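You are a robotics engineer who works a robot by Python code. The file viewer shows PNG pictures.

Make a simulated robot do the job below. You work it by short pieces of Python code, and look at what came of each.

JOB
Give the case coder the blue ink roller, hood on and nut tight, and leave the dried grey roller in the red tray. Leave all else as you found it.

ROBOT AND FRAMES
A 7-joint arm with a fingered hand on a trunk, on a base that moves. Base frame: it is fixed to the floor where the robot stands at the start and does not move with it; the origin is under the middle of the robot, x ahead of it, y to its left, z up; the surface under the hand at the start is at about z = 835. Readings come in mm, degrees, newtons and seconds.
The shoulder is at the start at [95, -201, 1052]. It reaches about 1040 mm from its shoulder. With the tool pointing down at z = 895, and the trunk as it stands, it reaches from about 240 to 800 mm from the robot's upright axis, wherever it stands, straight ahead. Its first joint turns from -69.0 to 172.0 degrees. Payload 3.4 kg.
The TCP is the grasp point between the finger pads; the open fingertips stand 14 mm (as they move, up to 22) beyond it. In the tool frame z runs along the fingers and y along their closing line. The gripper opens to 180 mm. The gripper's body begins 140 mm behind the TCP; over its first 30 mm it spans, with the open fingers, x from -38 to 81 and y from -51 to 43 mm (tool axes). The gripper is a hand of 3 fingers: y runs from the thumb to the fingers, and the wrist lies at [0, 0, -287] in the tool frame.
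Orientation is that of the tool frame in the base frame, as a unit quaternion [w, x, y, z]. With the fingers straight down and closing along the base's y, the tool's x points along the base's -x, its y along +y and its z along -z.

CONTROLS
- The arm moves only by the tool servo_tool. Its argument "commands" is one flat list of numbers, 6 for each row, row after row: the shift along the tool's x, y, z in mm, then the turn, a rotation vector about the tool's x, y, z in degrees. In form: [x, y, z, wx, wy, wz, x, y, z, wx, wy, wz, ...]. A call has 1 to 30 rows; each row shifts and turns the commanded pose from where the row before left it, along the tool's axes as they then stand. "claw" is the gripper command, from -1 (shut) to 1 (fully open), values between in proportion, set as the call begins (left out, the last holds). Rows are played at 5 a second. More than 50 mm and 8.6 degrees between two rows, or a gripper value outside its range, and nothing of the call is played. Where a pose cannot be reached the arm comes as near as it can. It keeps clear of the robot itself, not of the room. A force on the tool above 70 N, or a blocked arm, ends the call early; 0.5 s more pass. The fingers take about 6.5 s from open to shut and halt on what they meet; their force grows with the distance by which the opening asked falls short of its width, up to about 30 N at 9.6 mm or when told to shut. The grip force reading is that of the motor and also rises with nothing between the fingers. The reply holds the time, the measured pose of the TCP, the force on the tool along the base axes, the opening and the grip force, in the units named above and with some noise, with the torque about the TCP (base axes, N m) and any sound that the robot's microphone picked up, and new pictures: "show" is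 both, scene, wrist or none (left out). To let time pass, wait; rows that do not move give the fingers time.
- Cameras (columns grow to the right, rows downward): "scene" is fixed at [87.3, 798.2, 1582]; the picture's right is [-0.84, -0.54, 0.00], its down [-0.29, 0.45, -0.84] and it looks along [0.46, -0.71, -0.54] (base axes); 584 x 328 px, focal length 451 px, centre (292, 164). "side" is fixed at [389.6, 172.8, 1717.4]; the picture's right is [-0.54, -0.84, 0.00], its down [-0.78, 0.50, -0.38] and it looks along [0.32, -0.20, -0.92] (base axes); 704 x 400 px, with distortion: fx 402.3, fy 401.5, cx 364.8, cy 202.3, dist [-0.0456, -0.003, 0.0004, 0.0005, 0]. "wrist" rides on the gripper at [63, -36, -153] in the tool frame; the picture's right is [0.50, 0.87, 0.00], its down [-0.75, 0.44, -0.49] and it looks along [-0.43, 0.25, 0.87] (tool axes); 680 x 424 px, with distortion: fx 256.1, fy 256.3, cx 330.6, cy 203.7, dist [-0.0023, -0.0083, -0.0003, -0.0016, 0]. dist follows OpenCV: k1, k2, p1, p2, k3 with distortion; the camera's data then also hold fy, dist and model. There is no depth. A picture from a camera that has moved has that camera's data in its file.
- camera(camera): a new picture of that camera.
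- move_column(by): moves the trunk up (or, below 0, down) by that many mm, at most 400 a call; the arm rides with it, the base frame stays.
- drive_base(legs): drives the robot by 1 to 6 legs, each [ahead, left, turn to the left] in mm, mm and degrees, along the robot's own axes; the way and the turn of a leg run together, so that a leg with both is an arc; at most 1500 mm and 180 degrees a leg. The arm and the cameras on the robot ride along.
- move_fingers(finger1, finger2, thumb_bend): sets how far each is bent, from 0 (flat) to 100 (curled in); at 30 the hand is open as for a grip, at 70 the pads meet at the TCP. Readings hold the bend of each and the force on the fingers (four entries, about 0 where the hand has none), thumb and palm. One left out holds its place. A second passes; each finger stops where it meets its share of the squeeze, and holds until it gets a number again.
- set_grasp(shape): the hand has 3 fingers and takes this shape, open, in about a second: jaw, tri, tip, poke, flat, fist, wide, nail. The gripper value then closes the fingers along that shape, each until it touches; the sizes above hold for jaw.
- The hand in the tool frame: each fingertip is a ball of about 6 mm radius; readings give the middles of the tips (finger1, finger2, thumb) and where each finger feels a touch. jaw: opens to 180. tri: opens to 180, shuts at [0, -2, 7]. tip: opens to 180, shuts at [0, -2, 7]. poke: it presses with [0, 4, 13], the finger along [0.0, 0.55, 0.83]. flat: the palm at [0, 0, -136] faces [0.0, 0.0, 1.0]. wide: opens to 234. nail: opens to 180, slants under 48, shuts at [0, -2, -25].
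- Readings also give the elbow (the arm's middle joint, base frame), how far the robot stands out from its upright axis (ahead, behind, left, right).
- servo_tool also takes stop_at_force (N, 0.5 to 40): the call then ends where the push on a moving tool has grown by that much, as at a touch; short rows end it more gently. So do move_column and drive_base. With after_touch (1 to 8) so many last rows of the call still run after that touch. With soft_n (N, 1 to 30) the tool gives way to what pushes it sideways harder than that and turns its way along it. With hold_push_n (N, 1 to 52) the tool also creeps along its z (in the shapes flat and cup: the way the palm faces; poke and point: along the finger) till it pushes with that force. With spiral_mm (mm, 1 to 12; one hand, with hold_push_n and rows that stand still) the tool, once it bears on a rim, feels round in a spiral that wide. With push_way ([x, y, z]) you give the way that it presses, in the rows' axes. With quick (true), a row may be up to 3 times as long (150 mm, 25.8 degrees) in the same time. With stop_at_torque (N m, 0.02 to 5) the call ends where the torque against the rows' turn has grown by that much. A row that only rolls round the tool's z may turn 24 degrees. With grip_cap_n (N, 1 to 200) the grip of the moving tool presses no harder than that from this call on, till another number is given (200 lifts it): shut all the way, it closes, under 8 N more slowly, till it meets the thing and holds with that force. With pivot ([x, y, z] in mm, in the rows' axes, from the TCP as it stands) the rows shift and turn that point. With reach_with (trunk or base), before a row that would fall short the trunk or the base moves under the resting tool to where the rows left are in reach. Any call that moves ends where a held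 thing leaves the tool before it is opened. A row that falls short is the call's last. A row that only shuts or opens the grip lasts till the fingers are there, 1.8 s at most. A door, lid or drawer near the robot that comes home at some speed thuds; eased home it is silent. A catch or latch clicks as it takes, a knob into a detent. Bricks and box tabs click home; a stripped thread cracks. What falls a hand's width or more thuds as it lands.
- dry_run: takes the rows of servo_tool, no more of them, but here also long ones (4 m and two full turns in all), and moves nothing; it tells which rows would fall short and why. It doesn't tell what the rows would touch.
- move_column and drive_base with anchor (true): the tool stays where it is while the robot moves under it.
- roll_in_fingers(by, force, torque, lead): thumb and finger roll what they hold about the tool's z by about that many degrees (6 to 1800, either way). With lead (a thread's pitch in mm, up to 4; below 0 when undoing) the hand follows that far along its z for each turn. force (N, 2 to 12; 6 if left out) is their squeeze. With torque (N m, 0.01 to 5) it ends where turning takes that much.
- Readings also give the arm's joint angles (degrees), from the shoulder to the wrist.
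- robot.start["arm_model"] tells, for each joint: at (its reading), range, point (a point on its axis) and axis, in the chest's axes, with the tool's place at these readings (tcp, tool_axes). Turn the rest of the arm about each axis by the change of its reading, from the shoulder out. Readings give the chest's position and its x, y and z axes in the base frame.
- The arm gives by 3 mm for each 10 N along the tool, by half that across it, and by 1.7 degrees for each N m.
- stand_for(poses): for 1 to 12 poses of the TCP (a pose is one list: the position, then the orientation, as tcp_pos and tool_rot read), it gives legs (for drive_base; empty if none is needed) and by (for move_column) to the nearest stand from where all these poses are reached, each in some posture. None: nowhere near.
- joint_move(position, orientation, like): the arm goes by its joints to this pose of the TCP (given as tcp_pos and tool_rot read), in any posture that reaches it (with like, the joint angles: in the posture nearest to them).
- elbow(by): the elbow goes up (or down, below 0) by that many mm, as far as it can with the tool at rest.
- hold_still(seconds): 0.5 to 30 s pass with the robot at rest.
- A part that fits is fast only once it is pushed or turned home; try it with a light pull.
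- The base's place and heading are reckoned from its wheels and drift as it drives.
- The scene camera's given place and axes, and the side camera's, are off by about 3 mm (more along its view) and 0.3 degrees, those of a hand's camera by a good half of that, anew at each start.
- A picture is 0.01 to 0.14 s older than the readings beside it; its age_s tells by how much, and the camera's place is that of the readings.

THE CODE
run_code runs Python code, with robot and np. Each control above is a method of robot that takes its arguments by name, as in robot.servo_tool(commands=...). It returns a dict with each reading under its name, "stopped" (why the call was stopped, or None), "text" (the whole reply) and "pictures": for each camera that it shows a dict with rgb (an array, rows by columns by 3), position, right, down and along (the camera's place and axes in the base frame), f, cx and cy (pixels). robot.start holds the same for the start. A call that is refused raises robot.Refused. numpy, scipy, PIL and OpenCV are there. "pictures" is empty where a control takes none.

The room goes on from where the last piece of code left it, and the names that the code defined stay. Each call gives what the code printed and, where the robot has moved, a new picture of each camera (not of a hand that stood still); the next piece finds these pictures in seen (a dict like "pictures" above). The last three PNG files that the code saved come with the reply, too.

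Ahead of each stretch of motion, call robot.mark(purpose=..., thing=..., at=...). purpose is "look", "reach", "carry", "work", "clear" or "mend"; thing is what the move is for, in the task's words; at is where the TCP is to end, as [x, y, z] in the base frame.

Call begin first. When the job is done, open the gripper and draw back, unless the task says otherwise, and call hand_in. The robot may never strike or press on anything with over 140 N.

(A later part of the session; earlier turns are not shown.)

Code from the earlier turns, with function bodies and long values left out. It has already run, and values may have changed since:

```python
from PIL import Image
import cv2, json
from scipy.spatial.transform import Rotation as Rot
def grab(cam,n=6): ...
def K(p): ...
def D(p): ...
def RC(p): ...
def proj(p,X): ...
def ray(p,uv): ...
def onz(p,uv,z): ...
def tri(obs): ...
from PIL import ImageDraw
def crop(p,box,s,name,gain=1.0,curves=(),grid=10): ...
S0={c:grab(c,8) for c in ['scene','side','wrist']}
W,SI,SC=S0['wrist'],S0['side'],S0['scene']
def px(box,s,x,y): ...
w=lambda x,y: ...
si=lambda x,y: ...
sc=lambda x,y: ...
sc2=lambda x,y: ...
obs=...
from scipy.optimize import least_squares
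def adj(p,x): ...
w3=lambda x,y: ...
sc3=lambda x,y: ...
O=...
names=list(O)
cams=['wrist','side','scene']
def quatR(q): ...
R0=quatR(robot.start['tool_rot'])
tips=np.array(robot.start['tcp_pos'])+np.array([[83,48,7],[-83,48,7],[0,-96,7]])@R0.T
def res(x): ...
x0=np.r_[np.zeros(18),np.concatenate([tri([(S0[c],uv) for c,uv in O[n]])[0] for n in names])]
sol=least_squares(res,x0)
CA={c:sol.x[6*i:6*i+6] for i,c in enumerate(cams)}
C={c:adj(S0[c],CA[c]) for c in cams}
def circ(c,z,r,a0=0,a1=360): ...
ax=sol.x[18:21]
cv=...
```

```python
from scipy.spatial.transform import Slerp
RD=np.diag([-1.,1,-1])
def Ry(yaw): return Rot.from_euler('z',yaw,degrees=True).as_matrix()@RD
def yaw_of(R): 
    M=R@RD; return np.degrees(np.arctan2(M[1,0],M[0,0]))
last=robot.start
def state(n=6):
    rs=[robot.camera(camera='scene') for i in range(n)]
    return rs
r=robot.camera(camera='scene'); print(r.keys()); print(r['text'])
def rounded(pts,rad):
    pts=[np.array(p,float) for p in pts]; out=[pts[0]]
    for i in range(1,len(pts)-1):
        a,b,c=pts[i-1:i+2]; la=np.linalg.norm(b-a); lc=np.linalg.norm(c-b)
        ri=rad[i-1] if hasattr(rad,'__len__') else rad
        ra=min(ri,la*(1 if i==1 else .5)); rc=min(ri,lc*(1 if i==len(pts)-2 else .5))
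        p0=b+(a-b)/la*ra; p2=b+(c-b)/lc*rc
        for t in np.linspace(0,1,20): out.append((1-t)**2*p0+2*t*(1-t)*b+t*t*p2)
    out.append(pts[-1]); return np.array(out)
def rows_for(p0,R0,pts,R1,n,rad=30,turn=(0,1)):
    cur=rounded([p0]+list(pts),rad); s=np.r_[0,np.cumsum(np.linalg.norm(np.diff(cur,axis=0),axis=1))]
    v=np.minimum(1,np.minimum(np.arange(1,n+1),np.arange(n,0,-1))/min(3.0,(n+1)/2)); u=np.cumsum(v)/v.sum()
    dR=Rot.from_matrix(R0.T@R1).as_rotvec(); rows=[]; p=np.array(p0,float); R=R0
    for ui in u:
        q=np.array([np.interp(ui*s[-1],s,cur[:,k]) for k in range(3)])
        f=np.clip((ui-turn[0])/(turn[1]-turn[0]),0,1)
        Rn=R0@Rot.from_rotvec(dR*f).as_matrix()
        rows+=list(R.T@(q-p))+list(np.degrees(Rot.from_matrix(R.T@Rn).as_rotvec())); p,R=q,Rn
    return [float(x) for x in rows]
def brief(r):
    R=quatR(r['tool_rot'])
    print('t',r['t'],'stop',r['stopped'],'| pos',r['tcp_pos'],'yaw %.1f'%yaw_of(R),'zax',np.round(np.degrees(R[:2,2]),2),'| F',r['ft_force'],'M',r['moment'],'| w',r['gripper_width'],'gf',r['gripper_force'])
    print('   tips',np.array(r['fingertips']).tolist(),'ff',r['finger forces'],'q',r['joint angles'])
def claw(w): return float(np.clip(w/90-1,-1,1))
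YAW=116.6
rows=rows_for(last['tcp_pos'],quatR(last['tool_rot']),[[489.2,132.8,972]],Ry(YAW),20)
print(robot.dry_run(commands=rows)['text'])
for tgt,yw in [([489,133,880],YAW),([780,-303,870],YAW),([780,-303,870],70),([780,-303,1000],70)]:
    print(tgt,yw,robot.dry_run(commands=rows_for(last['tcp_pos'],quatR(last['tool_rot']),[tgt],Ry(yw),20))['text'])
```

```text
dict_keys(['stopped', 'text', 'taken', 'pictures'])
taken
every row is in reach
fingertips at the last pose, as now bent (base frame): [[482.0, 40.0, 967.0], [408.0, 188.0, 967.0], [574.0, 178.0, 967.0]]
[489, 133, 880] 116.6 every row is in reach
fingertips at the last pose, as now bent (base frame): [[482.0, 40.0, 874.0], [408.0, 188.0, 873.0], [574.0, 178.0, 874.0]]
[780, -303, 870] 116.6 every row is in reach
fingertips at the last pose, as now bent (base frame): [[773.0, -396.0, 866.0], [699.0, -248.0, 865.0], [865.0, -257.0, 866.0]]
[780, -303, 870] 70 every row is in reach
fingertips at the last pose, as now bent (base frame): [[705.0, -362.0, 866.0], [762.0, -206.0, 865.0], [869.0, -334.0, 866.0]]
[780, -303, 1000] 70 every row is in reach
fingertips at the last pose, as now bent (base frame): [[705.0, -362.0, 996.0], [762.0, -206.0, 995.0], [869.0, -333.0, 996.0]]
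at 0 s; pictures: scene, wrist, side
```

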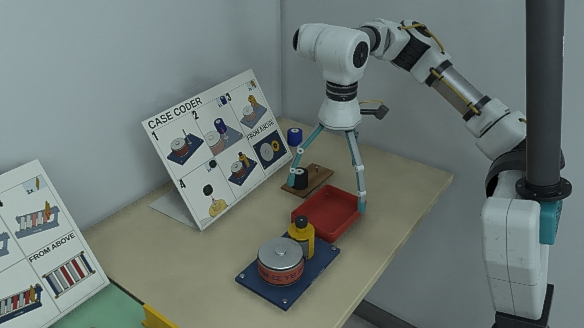

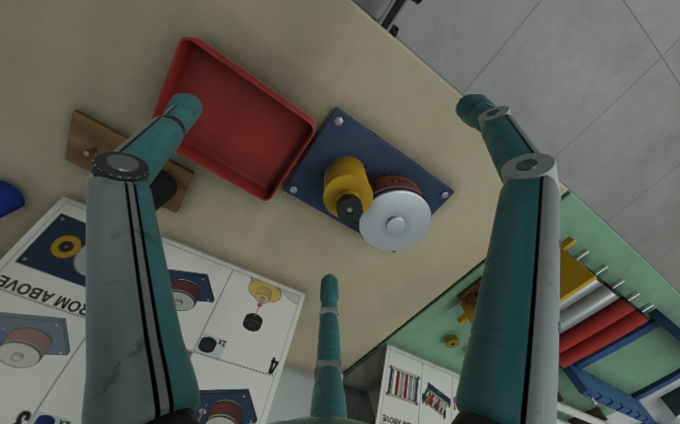

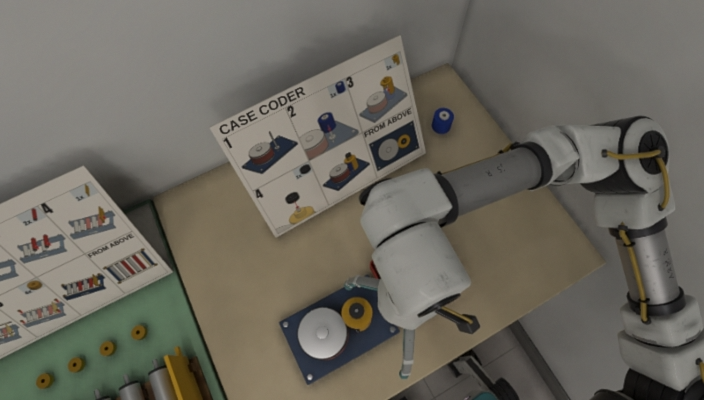

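```python
robot.mark(purpose='reach',thing='nut',at=[489,133,942])
last=robot.set_grasp(shape='tip'); brief(last)
rows=rows_for(last['tcp_pos'],quatR(last['tool_rot']),[[489.2,132.8,972]],Ry(YAW),20)
last=robot.servo_tool(commands=rows,claw=claw(48)); brief(last); print(last['text'])
```

```text
t 0.9 stop None | pos [436.8, 76.1, 1030.7] yaw 0.0 zax [-0.11  0.11] | F [0.3, -0.7, -0.1] M [-0.01, 0.02, 0.0] | w 180.0 gf 0.2
   tips [[83.7, 47.9, 7.2], [-82.5, 47.4, 5.9], [-0.5, -96.1, 7.7]] ff [0.0, 0.1, 0.0, 0.1, 0.0, 0.0] q [133.3, 14.7, -83.7, 93.2, -61.1, 101.0, 172.9]
t 5.9 stop None | pos [488.2, 135.0, 971.3] yaw 116.4 zax [0.06 0.1 ] | F [0.1, -1.0, 1.0] M [0.04, 0.02, 0.0] | w 47.3 gf 0.0
   tips [[26.8, 14.7, 7.2], [-27.2, 15.8, 6.7], [-0.5, -29.7, 7.7]] ff [0.0, 0.0, 0.0, 0.1, 0.0, 0.1] q [125.7, 6.5, -84.6, 83.4, -70.3, 99.6, 53.1]
t: 5.9
tcp_pos: [488.2, 135.0, 971.3]
tool_rot: [-0.001, 0.85, -0.527, 0.0]
ft_force: [0.1, -1.0, 1.0]
moment: [0.04, 0.02, 0.0]
gripper_width: 47.3
gripper_force: 0.0
shape: tip
bend: [59.0, 59.0, 60.0]
finger forces: [0.0, 0.0, 0.0, 0.1, 0.0, 0.1]
fingertips: [[26.8, 14.7, 7.2], [-27.2, 15.8, 6.7], [-0.5, -29.7, 7.7]]
joint angles: [125.7, 6.5, -84.6, 83.4, -70.3, 99.6, 53.1]
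elbow: [454.8, -215.5, 1190.7]
joints allow a turn about the tool's z of: [150.0, -220.0]
trunk travel left (down, up): [-162.0, 380.0]
robot x, y, heading: [-0.2, -0.6, -0.1]
stands out: [598.0, 255.0, 237.0, 281.0]
chest position: [81.0, -2.6, 1055.1]
chest axes: [[0.966, 0.0004, -0.2586], [0.0, 1.0, 0.0017], [0.2586, -0.0016, 0.966]]
at 6 s; pictures: scene, wrist, side
```

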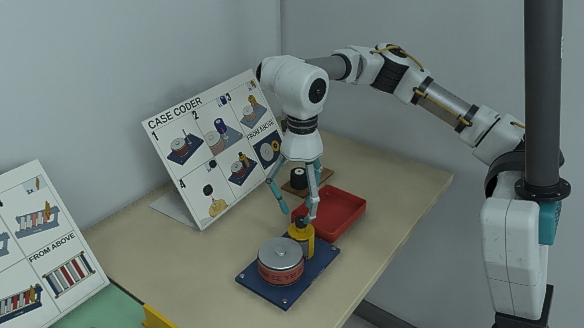

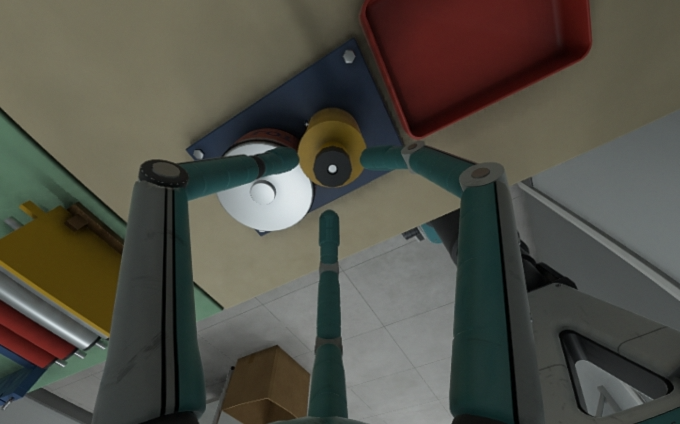

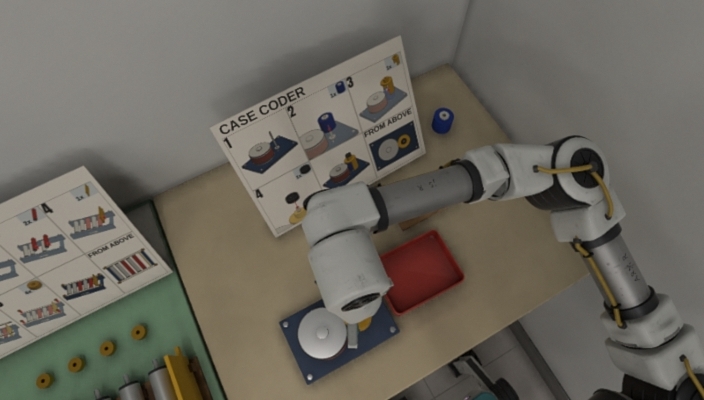

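```python
def grab(cam,n=6,verbose=False):
    ps=[robot.camera(camera=cam)['pictures'][cam] for i in range(n)]
    q=dict(ps[-1]); q['rgb']=np.mean([np.asarray(p['rgb']).astype(float) for p in ps],0)
    for k in['position','right','down','along']: q[k]=np.mean([p[k] for p in ps],0)
    if verbose: print([p['position'] for p in ps])
    return q
W1=grab('wrist',8,True); L1=last
for Wp,r in[(S0['wrist'],robot.start),(robot.start['pictures']['wrist'],robot.start),(W1,last)]:
    R=quatR(r['tool_rot']); print(R.T@(Wp['position']-r['tcp_pos'])); print(np.round(RC(Wp)@R,4).tolist())
cv=[circ(ax,939.5,15),circ(ax,927,15),circ(ax,912,12),circ(ax,912,30),circ(ax,849,30,156,376),[ax]]
crop(adj(W1,CA['wrist']*0),(285,95,380,200),11,'a.png',1.8,cv)
crop(W1,(180,30,410,245),5,'b.png',1.8)
```

```text
[array([ 548. ,   94.3, 1125.5]), array([ 548. ,   94.3, 1125.5]), array([ 548. ,   94.3, 1125.5]), array([ 548. ,   94.3, 1125.5]), array([ 548. ,   94.3, 1125.5]), array([ 548. ,   94.3, 1125.5]), array([ 548. ,   94.3, 1125.5]), array([ 548. ,   94.3, 1125.5])]
[  62.71  -33.79 -153.74]
[[0.5011, 0.8654, 0.0025], [-0.752, 0.4369, -0.4935], [-0.4282, 0.2455, 0.8697]]
[  62.71  -33.79 -153.74]
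[[0.5011, 0.8654, 0.0025], [-0.752, 0.4369, -0.4935], [-0.4282, 0.2455, 0.8697]]
[  62.88  -35.73 -154.21]
[[0.5006, 0.8657, 0.0021], [-0.7535, 0.4368, -0.4914], [-0.4264, 0.2444, 0.8708]]
at 6 s; pictures: a.png, b.png
```

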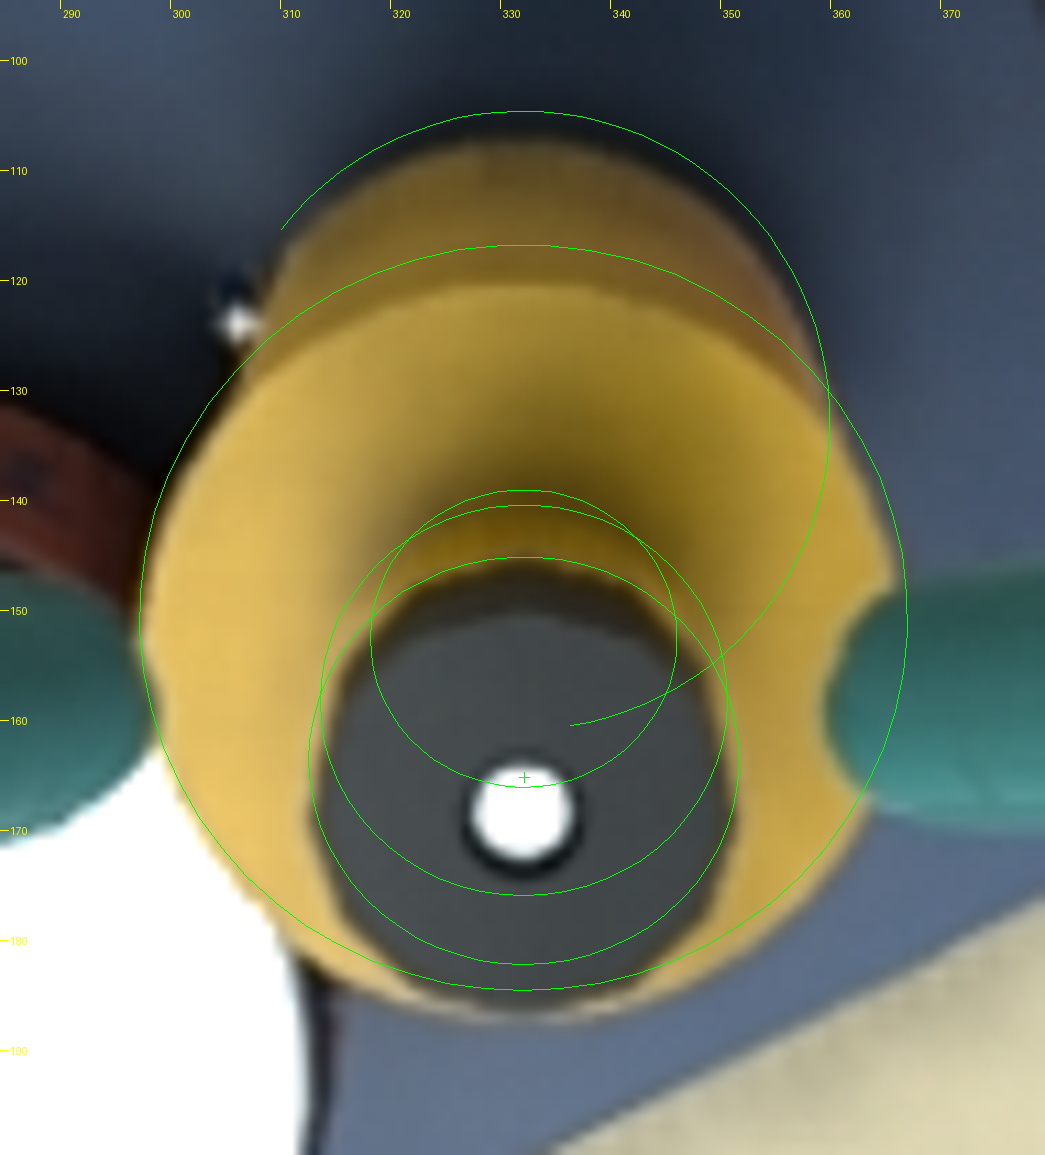

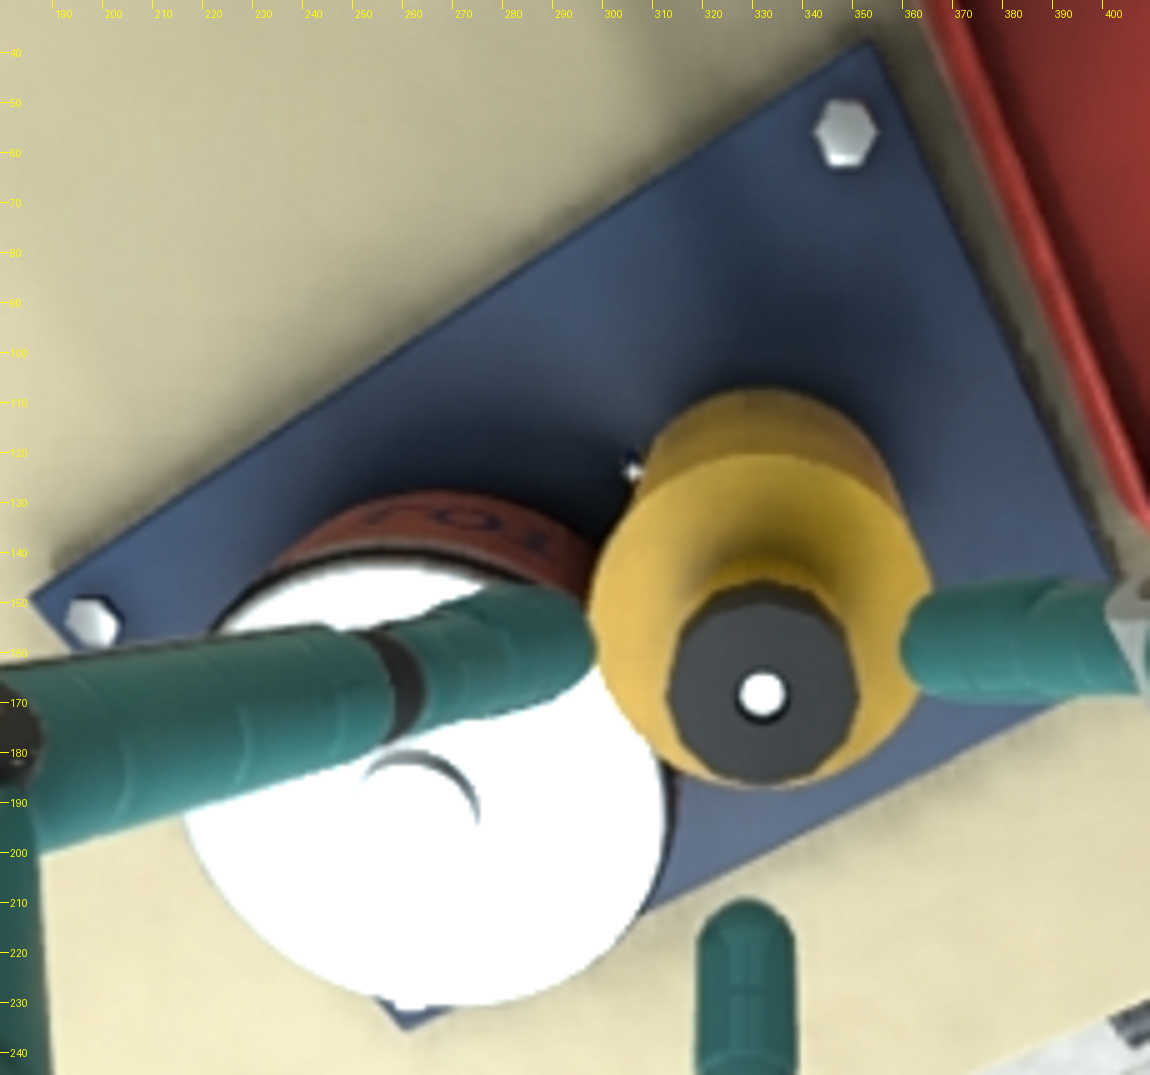

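```python
def adjc(p,x):  # correction in the camera's own axes
    q=dict(p); M=RC(p); u,_,vt=np.linalg.svd(M); M=u@vt
    q['position']=np.array(p['position'])+M.T@x[:3]
    M2=Rot.from_rotvec(np.radians(x[3:6])).as_matrix().T@M
    q['right'],q['down'],q['along']=M2; return q
wa=lambda x,y:px((285,95),11,x,y); wb=lambda x,y:px((180,30),5,x,y)
O['stud'].append(('w1',wa(522,812)))
O['s3'].append(('w1',wb(92,623)))
O['s4']=[('wrist',w(112,568)),('w1',wb(846,134))]
O['c4']=[('wrist',w(52,570)),('w1',wb(870,40))]
O['c2'].append(('w1',wb(405,1031)))
O['c3']=[('w1',wb(30,598)),('side',si(72,420)),('scene',sc2(90,950))]
O['hood']=[('wrist',px((305,140),11,475,628)),('w1',wa(521,655))]; del O['hood']
names=list(O)
def cams_of(x): return {'wrist':adjc(S0['wrist'],x[:6]),'w1':adjc(W1,x[:6]),'side':adj(S0['side'],x[6:12]),'scene':adj(S0['scene'],x[12:18])}
def res(x):
    C=cams_of(x)
    r=list(x[:6]/[1.7,1.7,2.5,.17,.17,.17])+list(x[6:12]/[3,3,5,.3,.3,.3])+list(x[12:18]/[3.5,4,3.5,.3,.3,.3])
    X=x[18:].reshape(-1,3)
    for n,Xi in zip(names,X):
        for c,uv in O[n]: r+=list((proj(C[c],Xi)[0]-uv)/(0.6 if n[0] in 'cb' else 0.3))
    z=dict(zip(names,X[:,2]))
    for g in 'scb':
        for i in '234': r.append((z[g+'1']-z[g+i])/.3)
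    return np.array(r)
C=cams_of(np.zeros(18))
x0=np.r_[np.zeros(18),np.concatenate([tri([(C[c],uv) for c,uv in O[n]])[0] for n in names])]
sol=least_squares(res,x0)
print(sol.cost); print(sol.x[:18].reshape(3,6))
sd=np.sqrt(np.diag(np.linalg.inv(sol.jac.T@sol.jac)))
print(sd[:6],sd[18:21])
for n,Xi in zip(names,sol.x[18:].reshape(-1,3)): print(n,Xi)
XC=sol.x[:18].copy(); C=cams_of(XC); ax=sol.x[18:21].copy()
cv=[circ(ax,ax[2]+1,15),circ(ax,ax[2]-11,15),circ(ax,912,12),circ(ax,912,30),circ(ax,847,30,156,376),[ax]]
crop(C['w1'],(285,95,380,200),9,'a.png',1.8,cv)
crop(C['wrist'],(305,140,395,240),9,'b.png',1.6,cv)
crop(C['scene'],(275,205,335,270),14,'c.png',1.4,cv)
```

```text
5.544110668247752
[[ 0.51 -0.88 -1.82  0.11  0.09 -0.03]
 [ 1.23 -0.04  0.53 -0.01 -0.23 -0.02]
 [-0.36 -0.14 -1.53  0.02  0.08 -0.19]]
[0.6  1.23 1.78 0.14 0.11 0.12] [0.31 0.27 2.45]
stud [487.97 132.73 941.3 ]
hub [492.25 209.04 908.61]
s1 [426.92  84.99 849.68]
s2 [438.78 275.82 849.68]
s3 [554.57 268.46 849.64]
c1 [414.83  73.88 844.84]
c2 [428.4  287.53 844.88]
peg [ 627.47 -183.89  859.23]
b1 [ 587.47 -216.7   841.31]
b2 [596.01 -56.87 841.31]
b3 [675.27 -62.11 841.31]
b4 [ 665.63 -222.6   841.31]
blue [ 779.29 -303.66  884.9 ]
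s4 [542.62  77.8  849.74]
c4 [552.97  65.83 844.85]
c3 [566.42 278.78 844.8 ]
at 6 s; pictures: a.png, b.png, c.png
```

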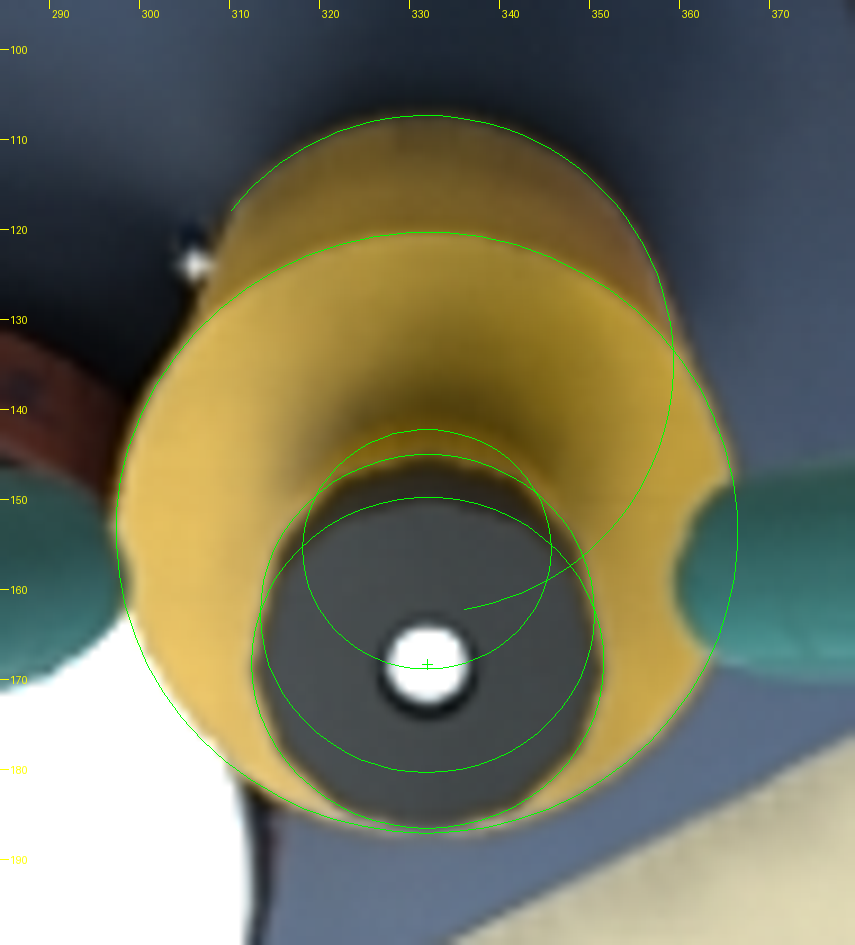

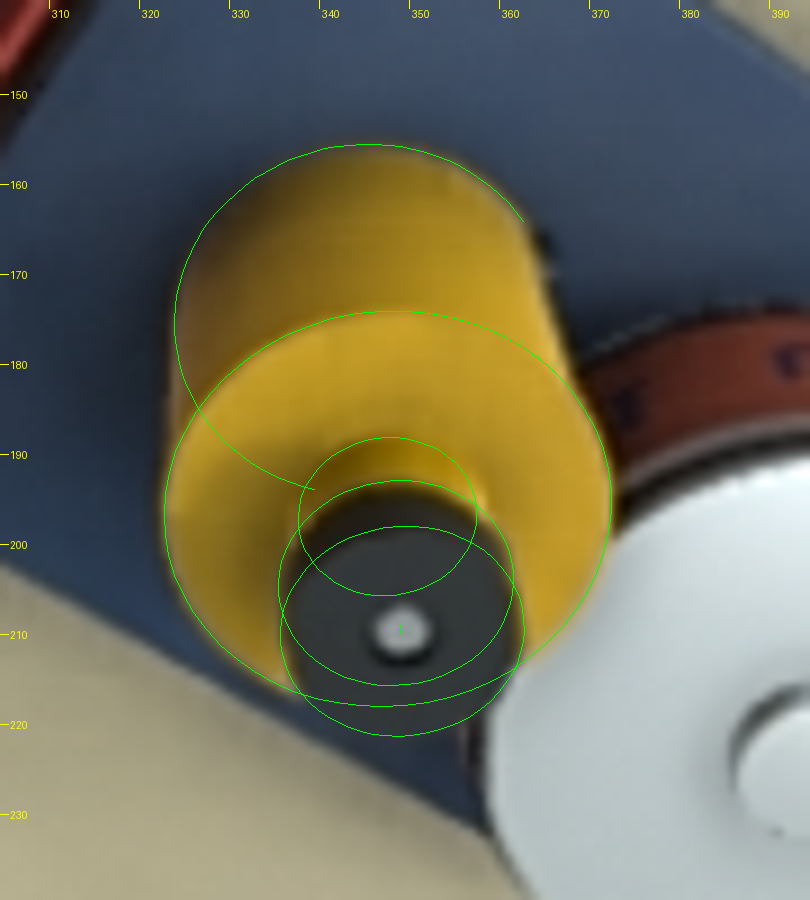

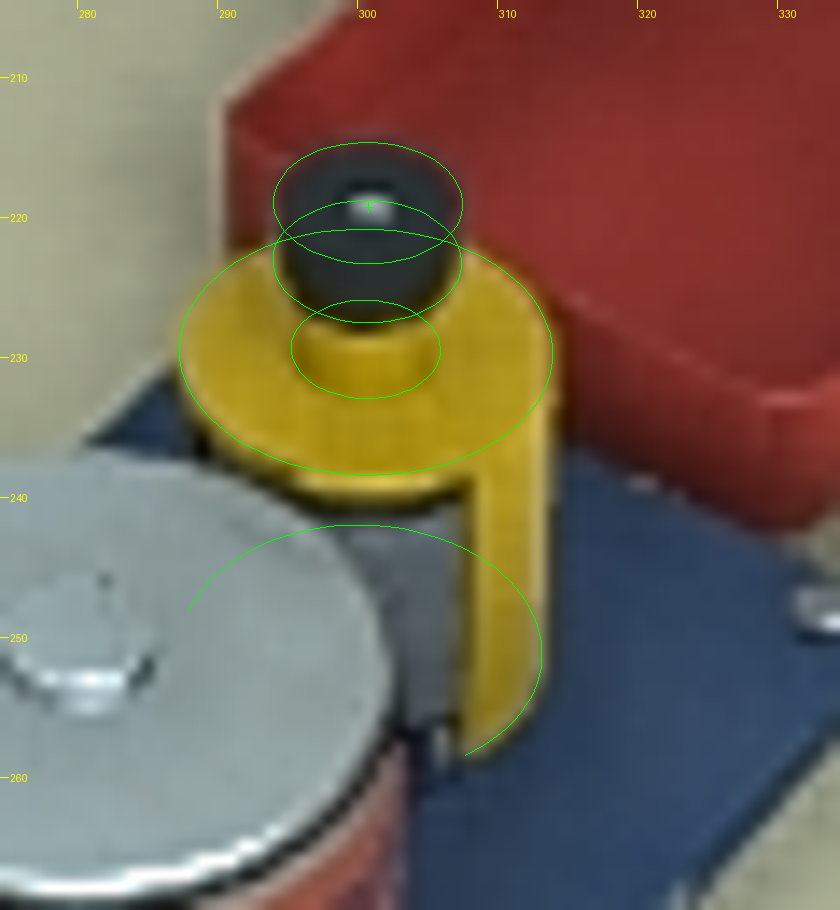

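```python
AX=np.array([488.0,132.7])
def go(pts,yaw,n,rad=30,turn=(0,1),extra=0,R1=None,**kw):
    global last
    rows=rows_for(last['tcp_pos'],quatR(last['tool_rot']),pts,Ry(yaw) if R1 is None else R1,n,rad,turn)+[0.]*6*extra
    last=robot.servo_tool(commands=rows,**kw); brief(last); return last
def rel(d,n,extra=0,**kw):
    global last
    R=quatR(last['tool_rot']); rows=[float(x) for x in list(R.T@np.array(d,float)/n)+[0,0,0]]*n+[0.]*6*extra
    last=robot.servo_tool(commands=rows,**kw); brief(last); return last
def wrist(n=5):
    p=grab('wrist',n); R=quatR(last['tool_rot']); print('cam in tool',R.T@(p['position']-last['tcp_pos'])); return adjc(p,XC[:6])
def scene(n=6): return adj(grab('scene',n),XC[12:18])
def side(n=6): return adj(grab('side',n),XC[6:12])
go([[*AX,943]],YAW,5,claw=claw(38))
W2=wrist(); 
cv=[circ(ax,ax[2]+1,15),circ(ax,912,30),[ax]]+[[last['tcp_pos']+quatR(last['tool_rot'])@np.array(t)] for t in last['fingertips']]
crop(W2,(270,120,390,240),9,'a.png',1.8,cv)
crop(scene(),(265,185,345,265),12,'c.png',1.4,cv)
```

```text
t 7.4 stop None | pos [487.9, 132.5, 944.3] yaw 117.1 zax [ 0.35 -0.08] | F [0.0, -0.2, 0.3] M [-0.05, -0.02, 0.01] | w 36.6 gf 0.1
   tips [[22.5, 13.1, 7.8], [-21.7, 12.9, 7.8], [-0.1, -25.5, 7.7]] ff [0.1, 0.0, 0.1, 0.1, 0.1, 0.1] q [123.7, 7.0, -85.8, 85.9, -72.2, 97.7, 53.8]
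cam in tool [  61.46  -37.37 -152.77]
at 7 s; pictures: scene, wrist, side, a.png, c.png
```

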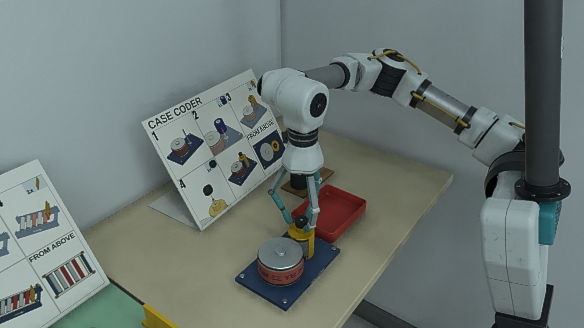

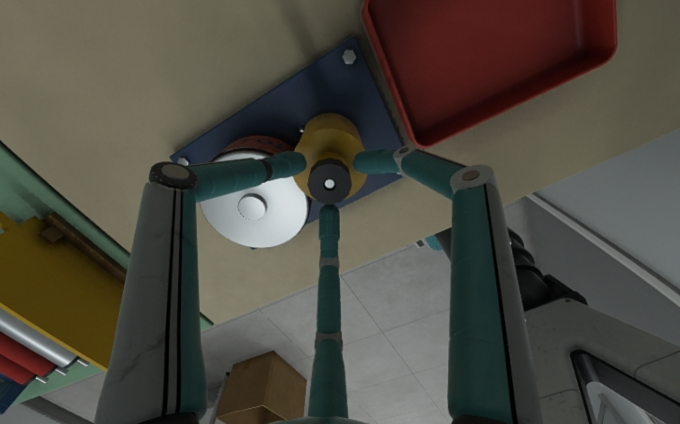

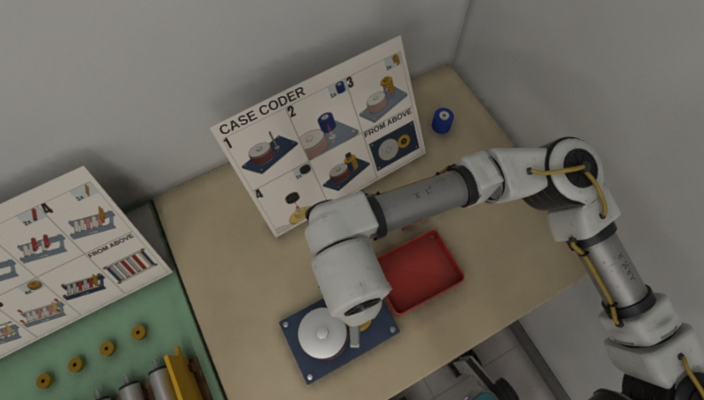

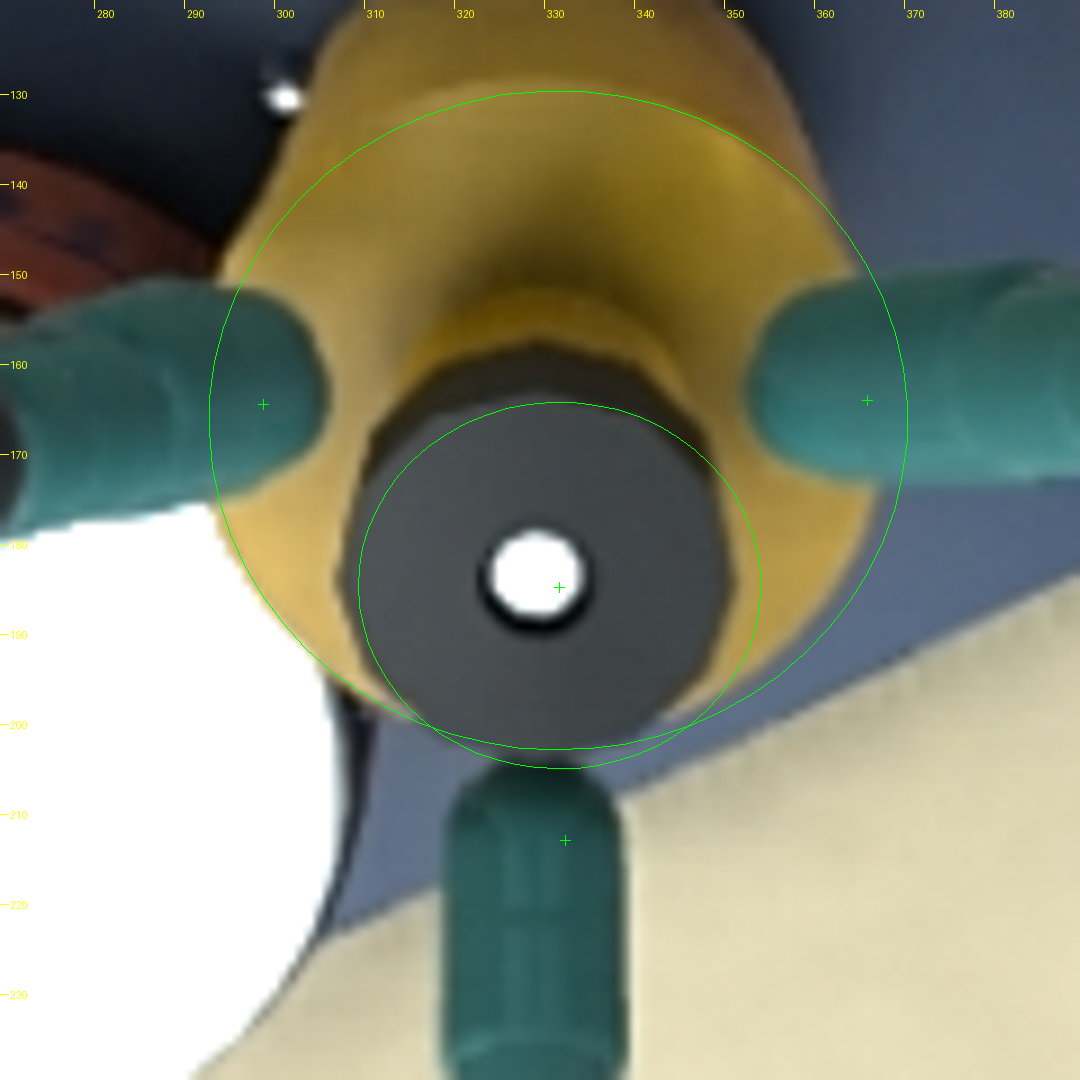

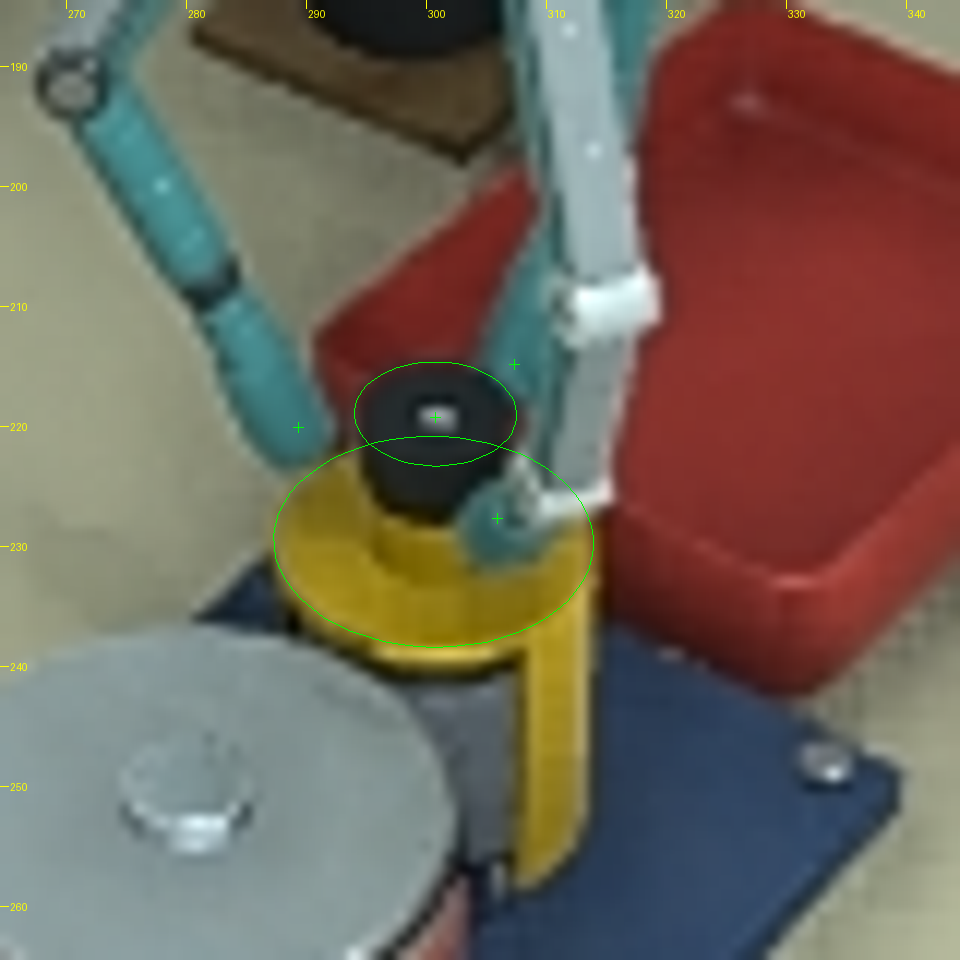

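```python
L2=last
robot.mark(purpose='work',thing='nut',at=[488,133,952])
last=robot.roll_in_fingers(by=-360,lead=-1.5,force=8); brief(last); print(last['text'])
W3=wrist()
crop(W3,(270,120,390,240),9,'a.png',1.8)
crop(scene(),(265,185,345,265),12,'c.png',1.4,[circ(ax,ax[2]+1,15)])
```

```text
t 29.7 stop None | pos [487.8, 131.6, 945.5] yaw -63.5 zax [0.02 0.26] | F [-0.3, -0.3, 0.0] M [0.04, -0.02, 0.01] | w 32.5 gf 0.1
   tips [[20.6, 10.8, 8.4], [-19.8, 12.0, 7.8], [0.3, -21.5, 7.1]] ff [0.0, 0.1, 0.1, 0.0, 0.0, 0.1] q [116.1, 5.9, -76.0, 85.7, -79.8, 105.5, -123.9]
t: 29.7
tcp_pos: [487.8, 131.6, 945.5]
tool_rot: [-0.001, 0.526, 0.85, 0.002]
ft_force: [-0.3, -0.3, 0.0]
mean force: [-0.35, 0.52, 0.01]
moment: [0.04, -0.02, 0.01]
gripper_width: 32.5
gripper_force: 0.1
shape: tip
bend: [63.0, 62.0, 63.0]
finger forces: [0.0, 0.1, 0.1, 0.0, 0.0, 0.1]
fingertips: [[20.6, 10.8, 8.4], [-19.8, 12.0, 7.8], [0.3, -21.5, 7.1]]
joint angles: [116.1, 5.9, -76.0, 85.7, -79.8, 105.5, -123.9]
elbow: [472.3, -210.4, 1132.2]
trunk travel left (down, up): [-160.0, 382.0]
robot x, y, heading: [-0.2, -0.6, -0.1]
stands out: [597.0, 255.0, 237.0, 281.0]
chest position: [81.2, -2.4, 1054.8]
chest axes: [[0.9658, 0.0004, -0.2592], [0.0, 1.0, 0.0015], [0.2592, -0.0015, 0.9658]]
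fingers rolled: -360.0
strokes: 3
cam in tool [  62.66  -35.85 -152.75]
at 30 s; pictures: scene, wrist, side, a.png, c.png
```

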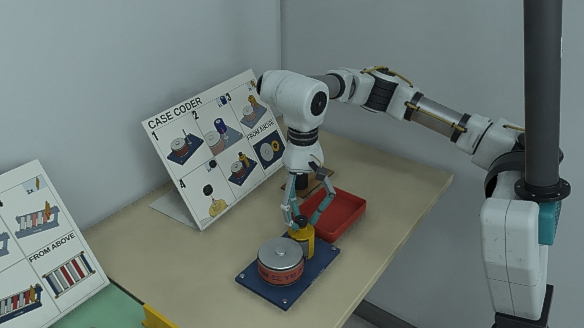

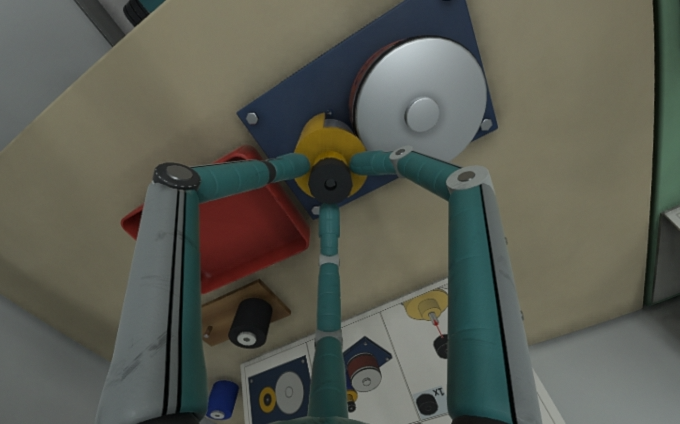

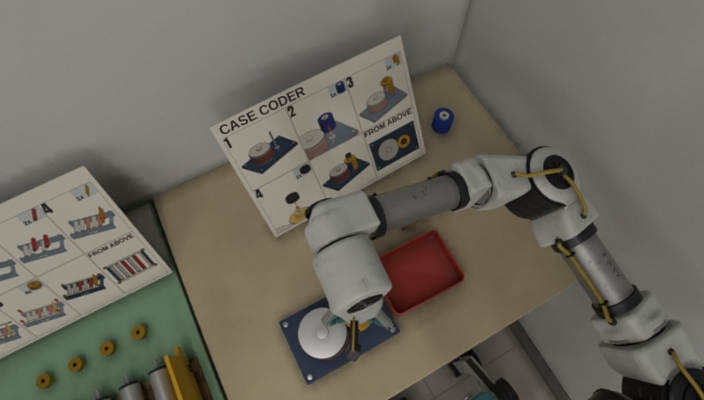

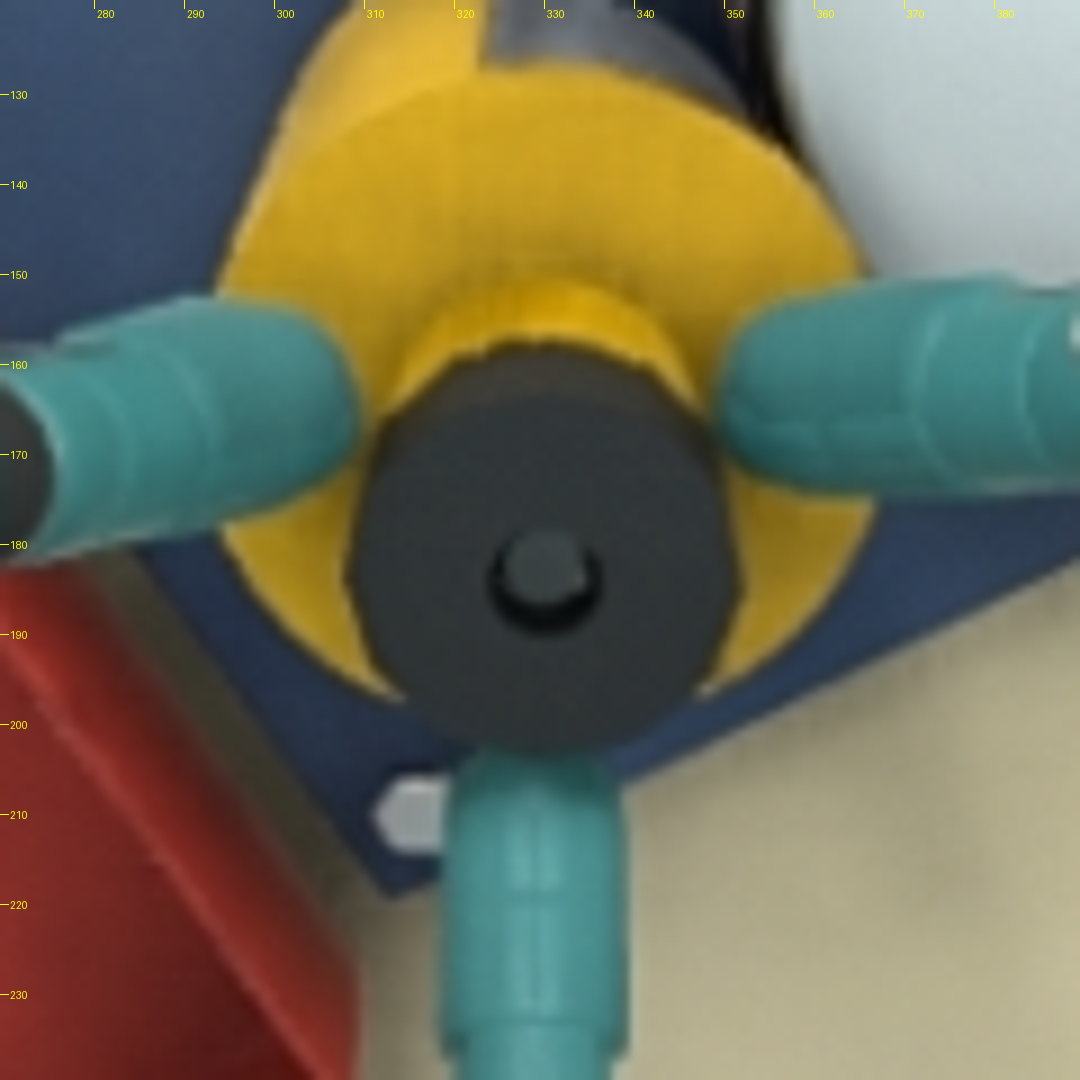

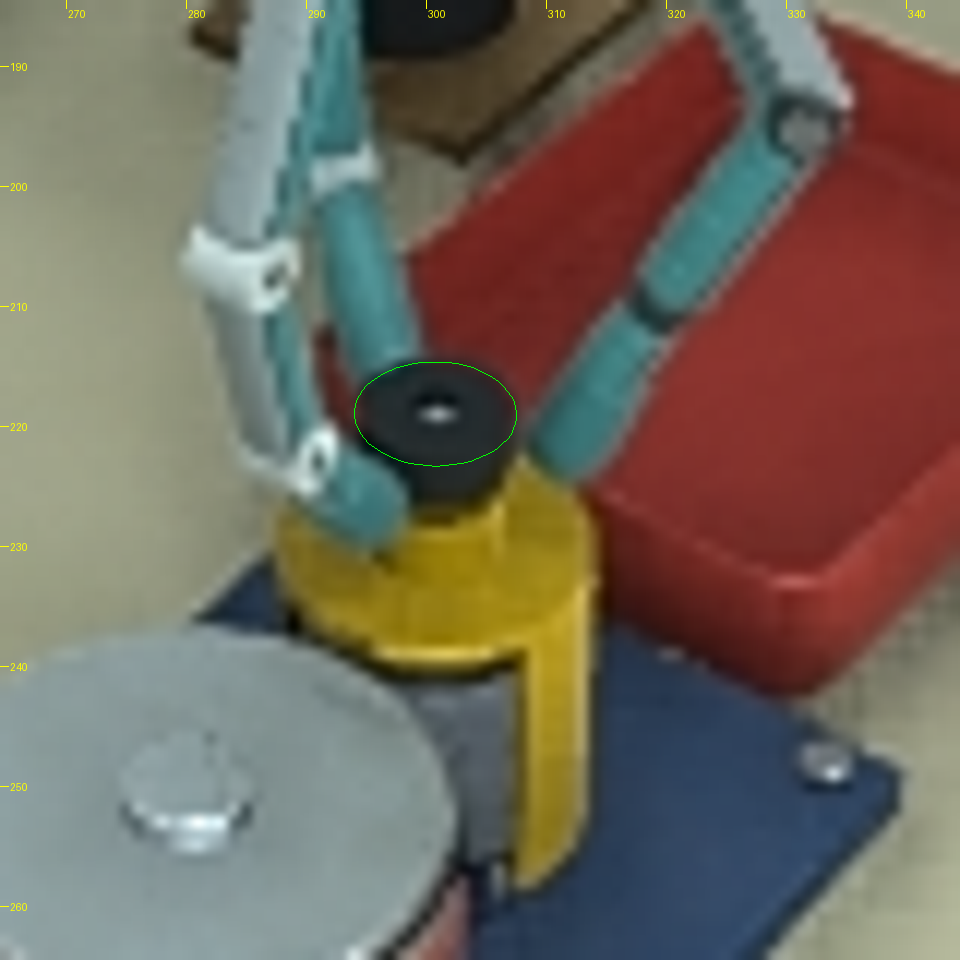

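```python
L3=last
last=robot.roll_in_fingers(by=-1800,lead=-1.5,force=8); brief(last); print(last['text'])
W4=wrist()
crop(W4,(270,120,390,240),9,'a.png',1.8)
crop(scene(),(265,185,345,265),12,'c.png',1.4,[circ(ax,ax[2]+1,15)])
```

```text
t 92.6 stop None | pos [488.2, 132.8, 947.7] yaw -43.7 zax [-0.32  0.13] | F [0.2, 0.1, -0.4] M [0.0, 0.02, 0.0] | w 35.3 gf 0.0
   tips [[21.0, 11.4, 7.2], [-19.8, 12.0, 7.8], [0.2, -24.5, 7.0]] ff [0.0, 0.0, 0.0, 0.1, 0.0, 0.0] q [115.4, 5.3, -74.1, 85.0, -80.5, 107.4, -143.6]
t: 92.6
tcp_pos: [488.2, 132.8, 947.7]
tool_rot: [-0.003, 0.372, 0.928, 0.0]
ft_force: [0.2, 0.1, -0.4]
mean force: [-0.05, 0.51, -0.41]
moment: [0.0, 0.02, 0.0]
gripper_width: 35.3
gripper_force: 0.0
shape: tip
bend: [62.0, 62.0, 62.0]
finger forces: [0.0, 0.0, 0.0, 0.1, 0.0, 0.0]
fingertips: [[21.0, 11.4, 7.2], [-19.8, 12.0, 7.8], [0.2, -24.5, 7.0]]
joint angles: [115.4, 5.3, -74.1, 85.0, -80.5, 107.4, -143.6]
elbow: [475.3, -205.1, 1126.5]
trunk travel left (down, up): [-159.0, 384.0]
robot x, y, heading: [-0.2, -0.6, -0.1]
stands out: [599.0, 255.0, 237.0, 278.0]
chest position: [82.8, -1.2, 1050.9]
chest axes: [[0.9648, 0.0004, -0.2629], [0.0, 1.0, 0.0015], [0.2629, -0.0015, 0.9648]]
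fingers rolled: -920.0
strokes: 6
cam in tool [  62.18  -37.77 -152.77]
at 93 s; pictures: scene, wrist, side, a.png, c.png
```

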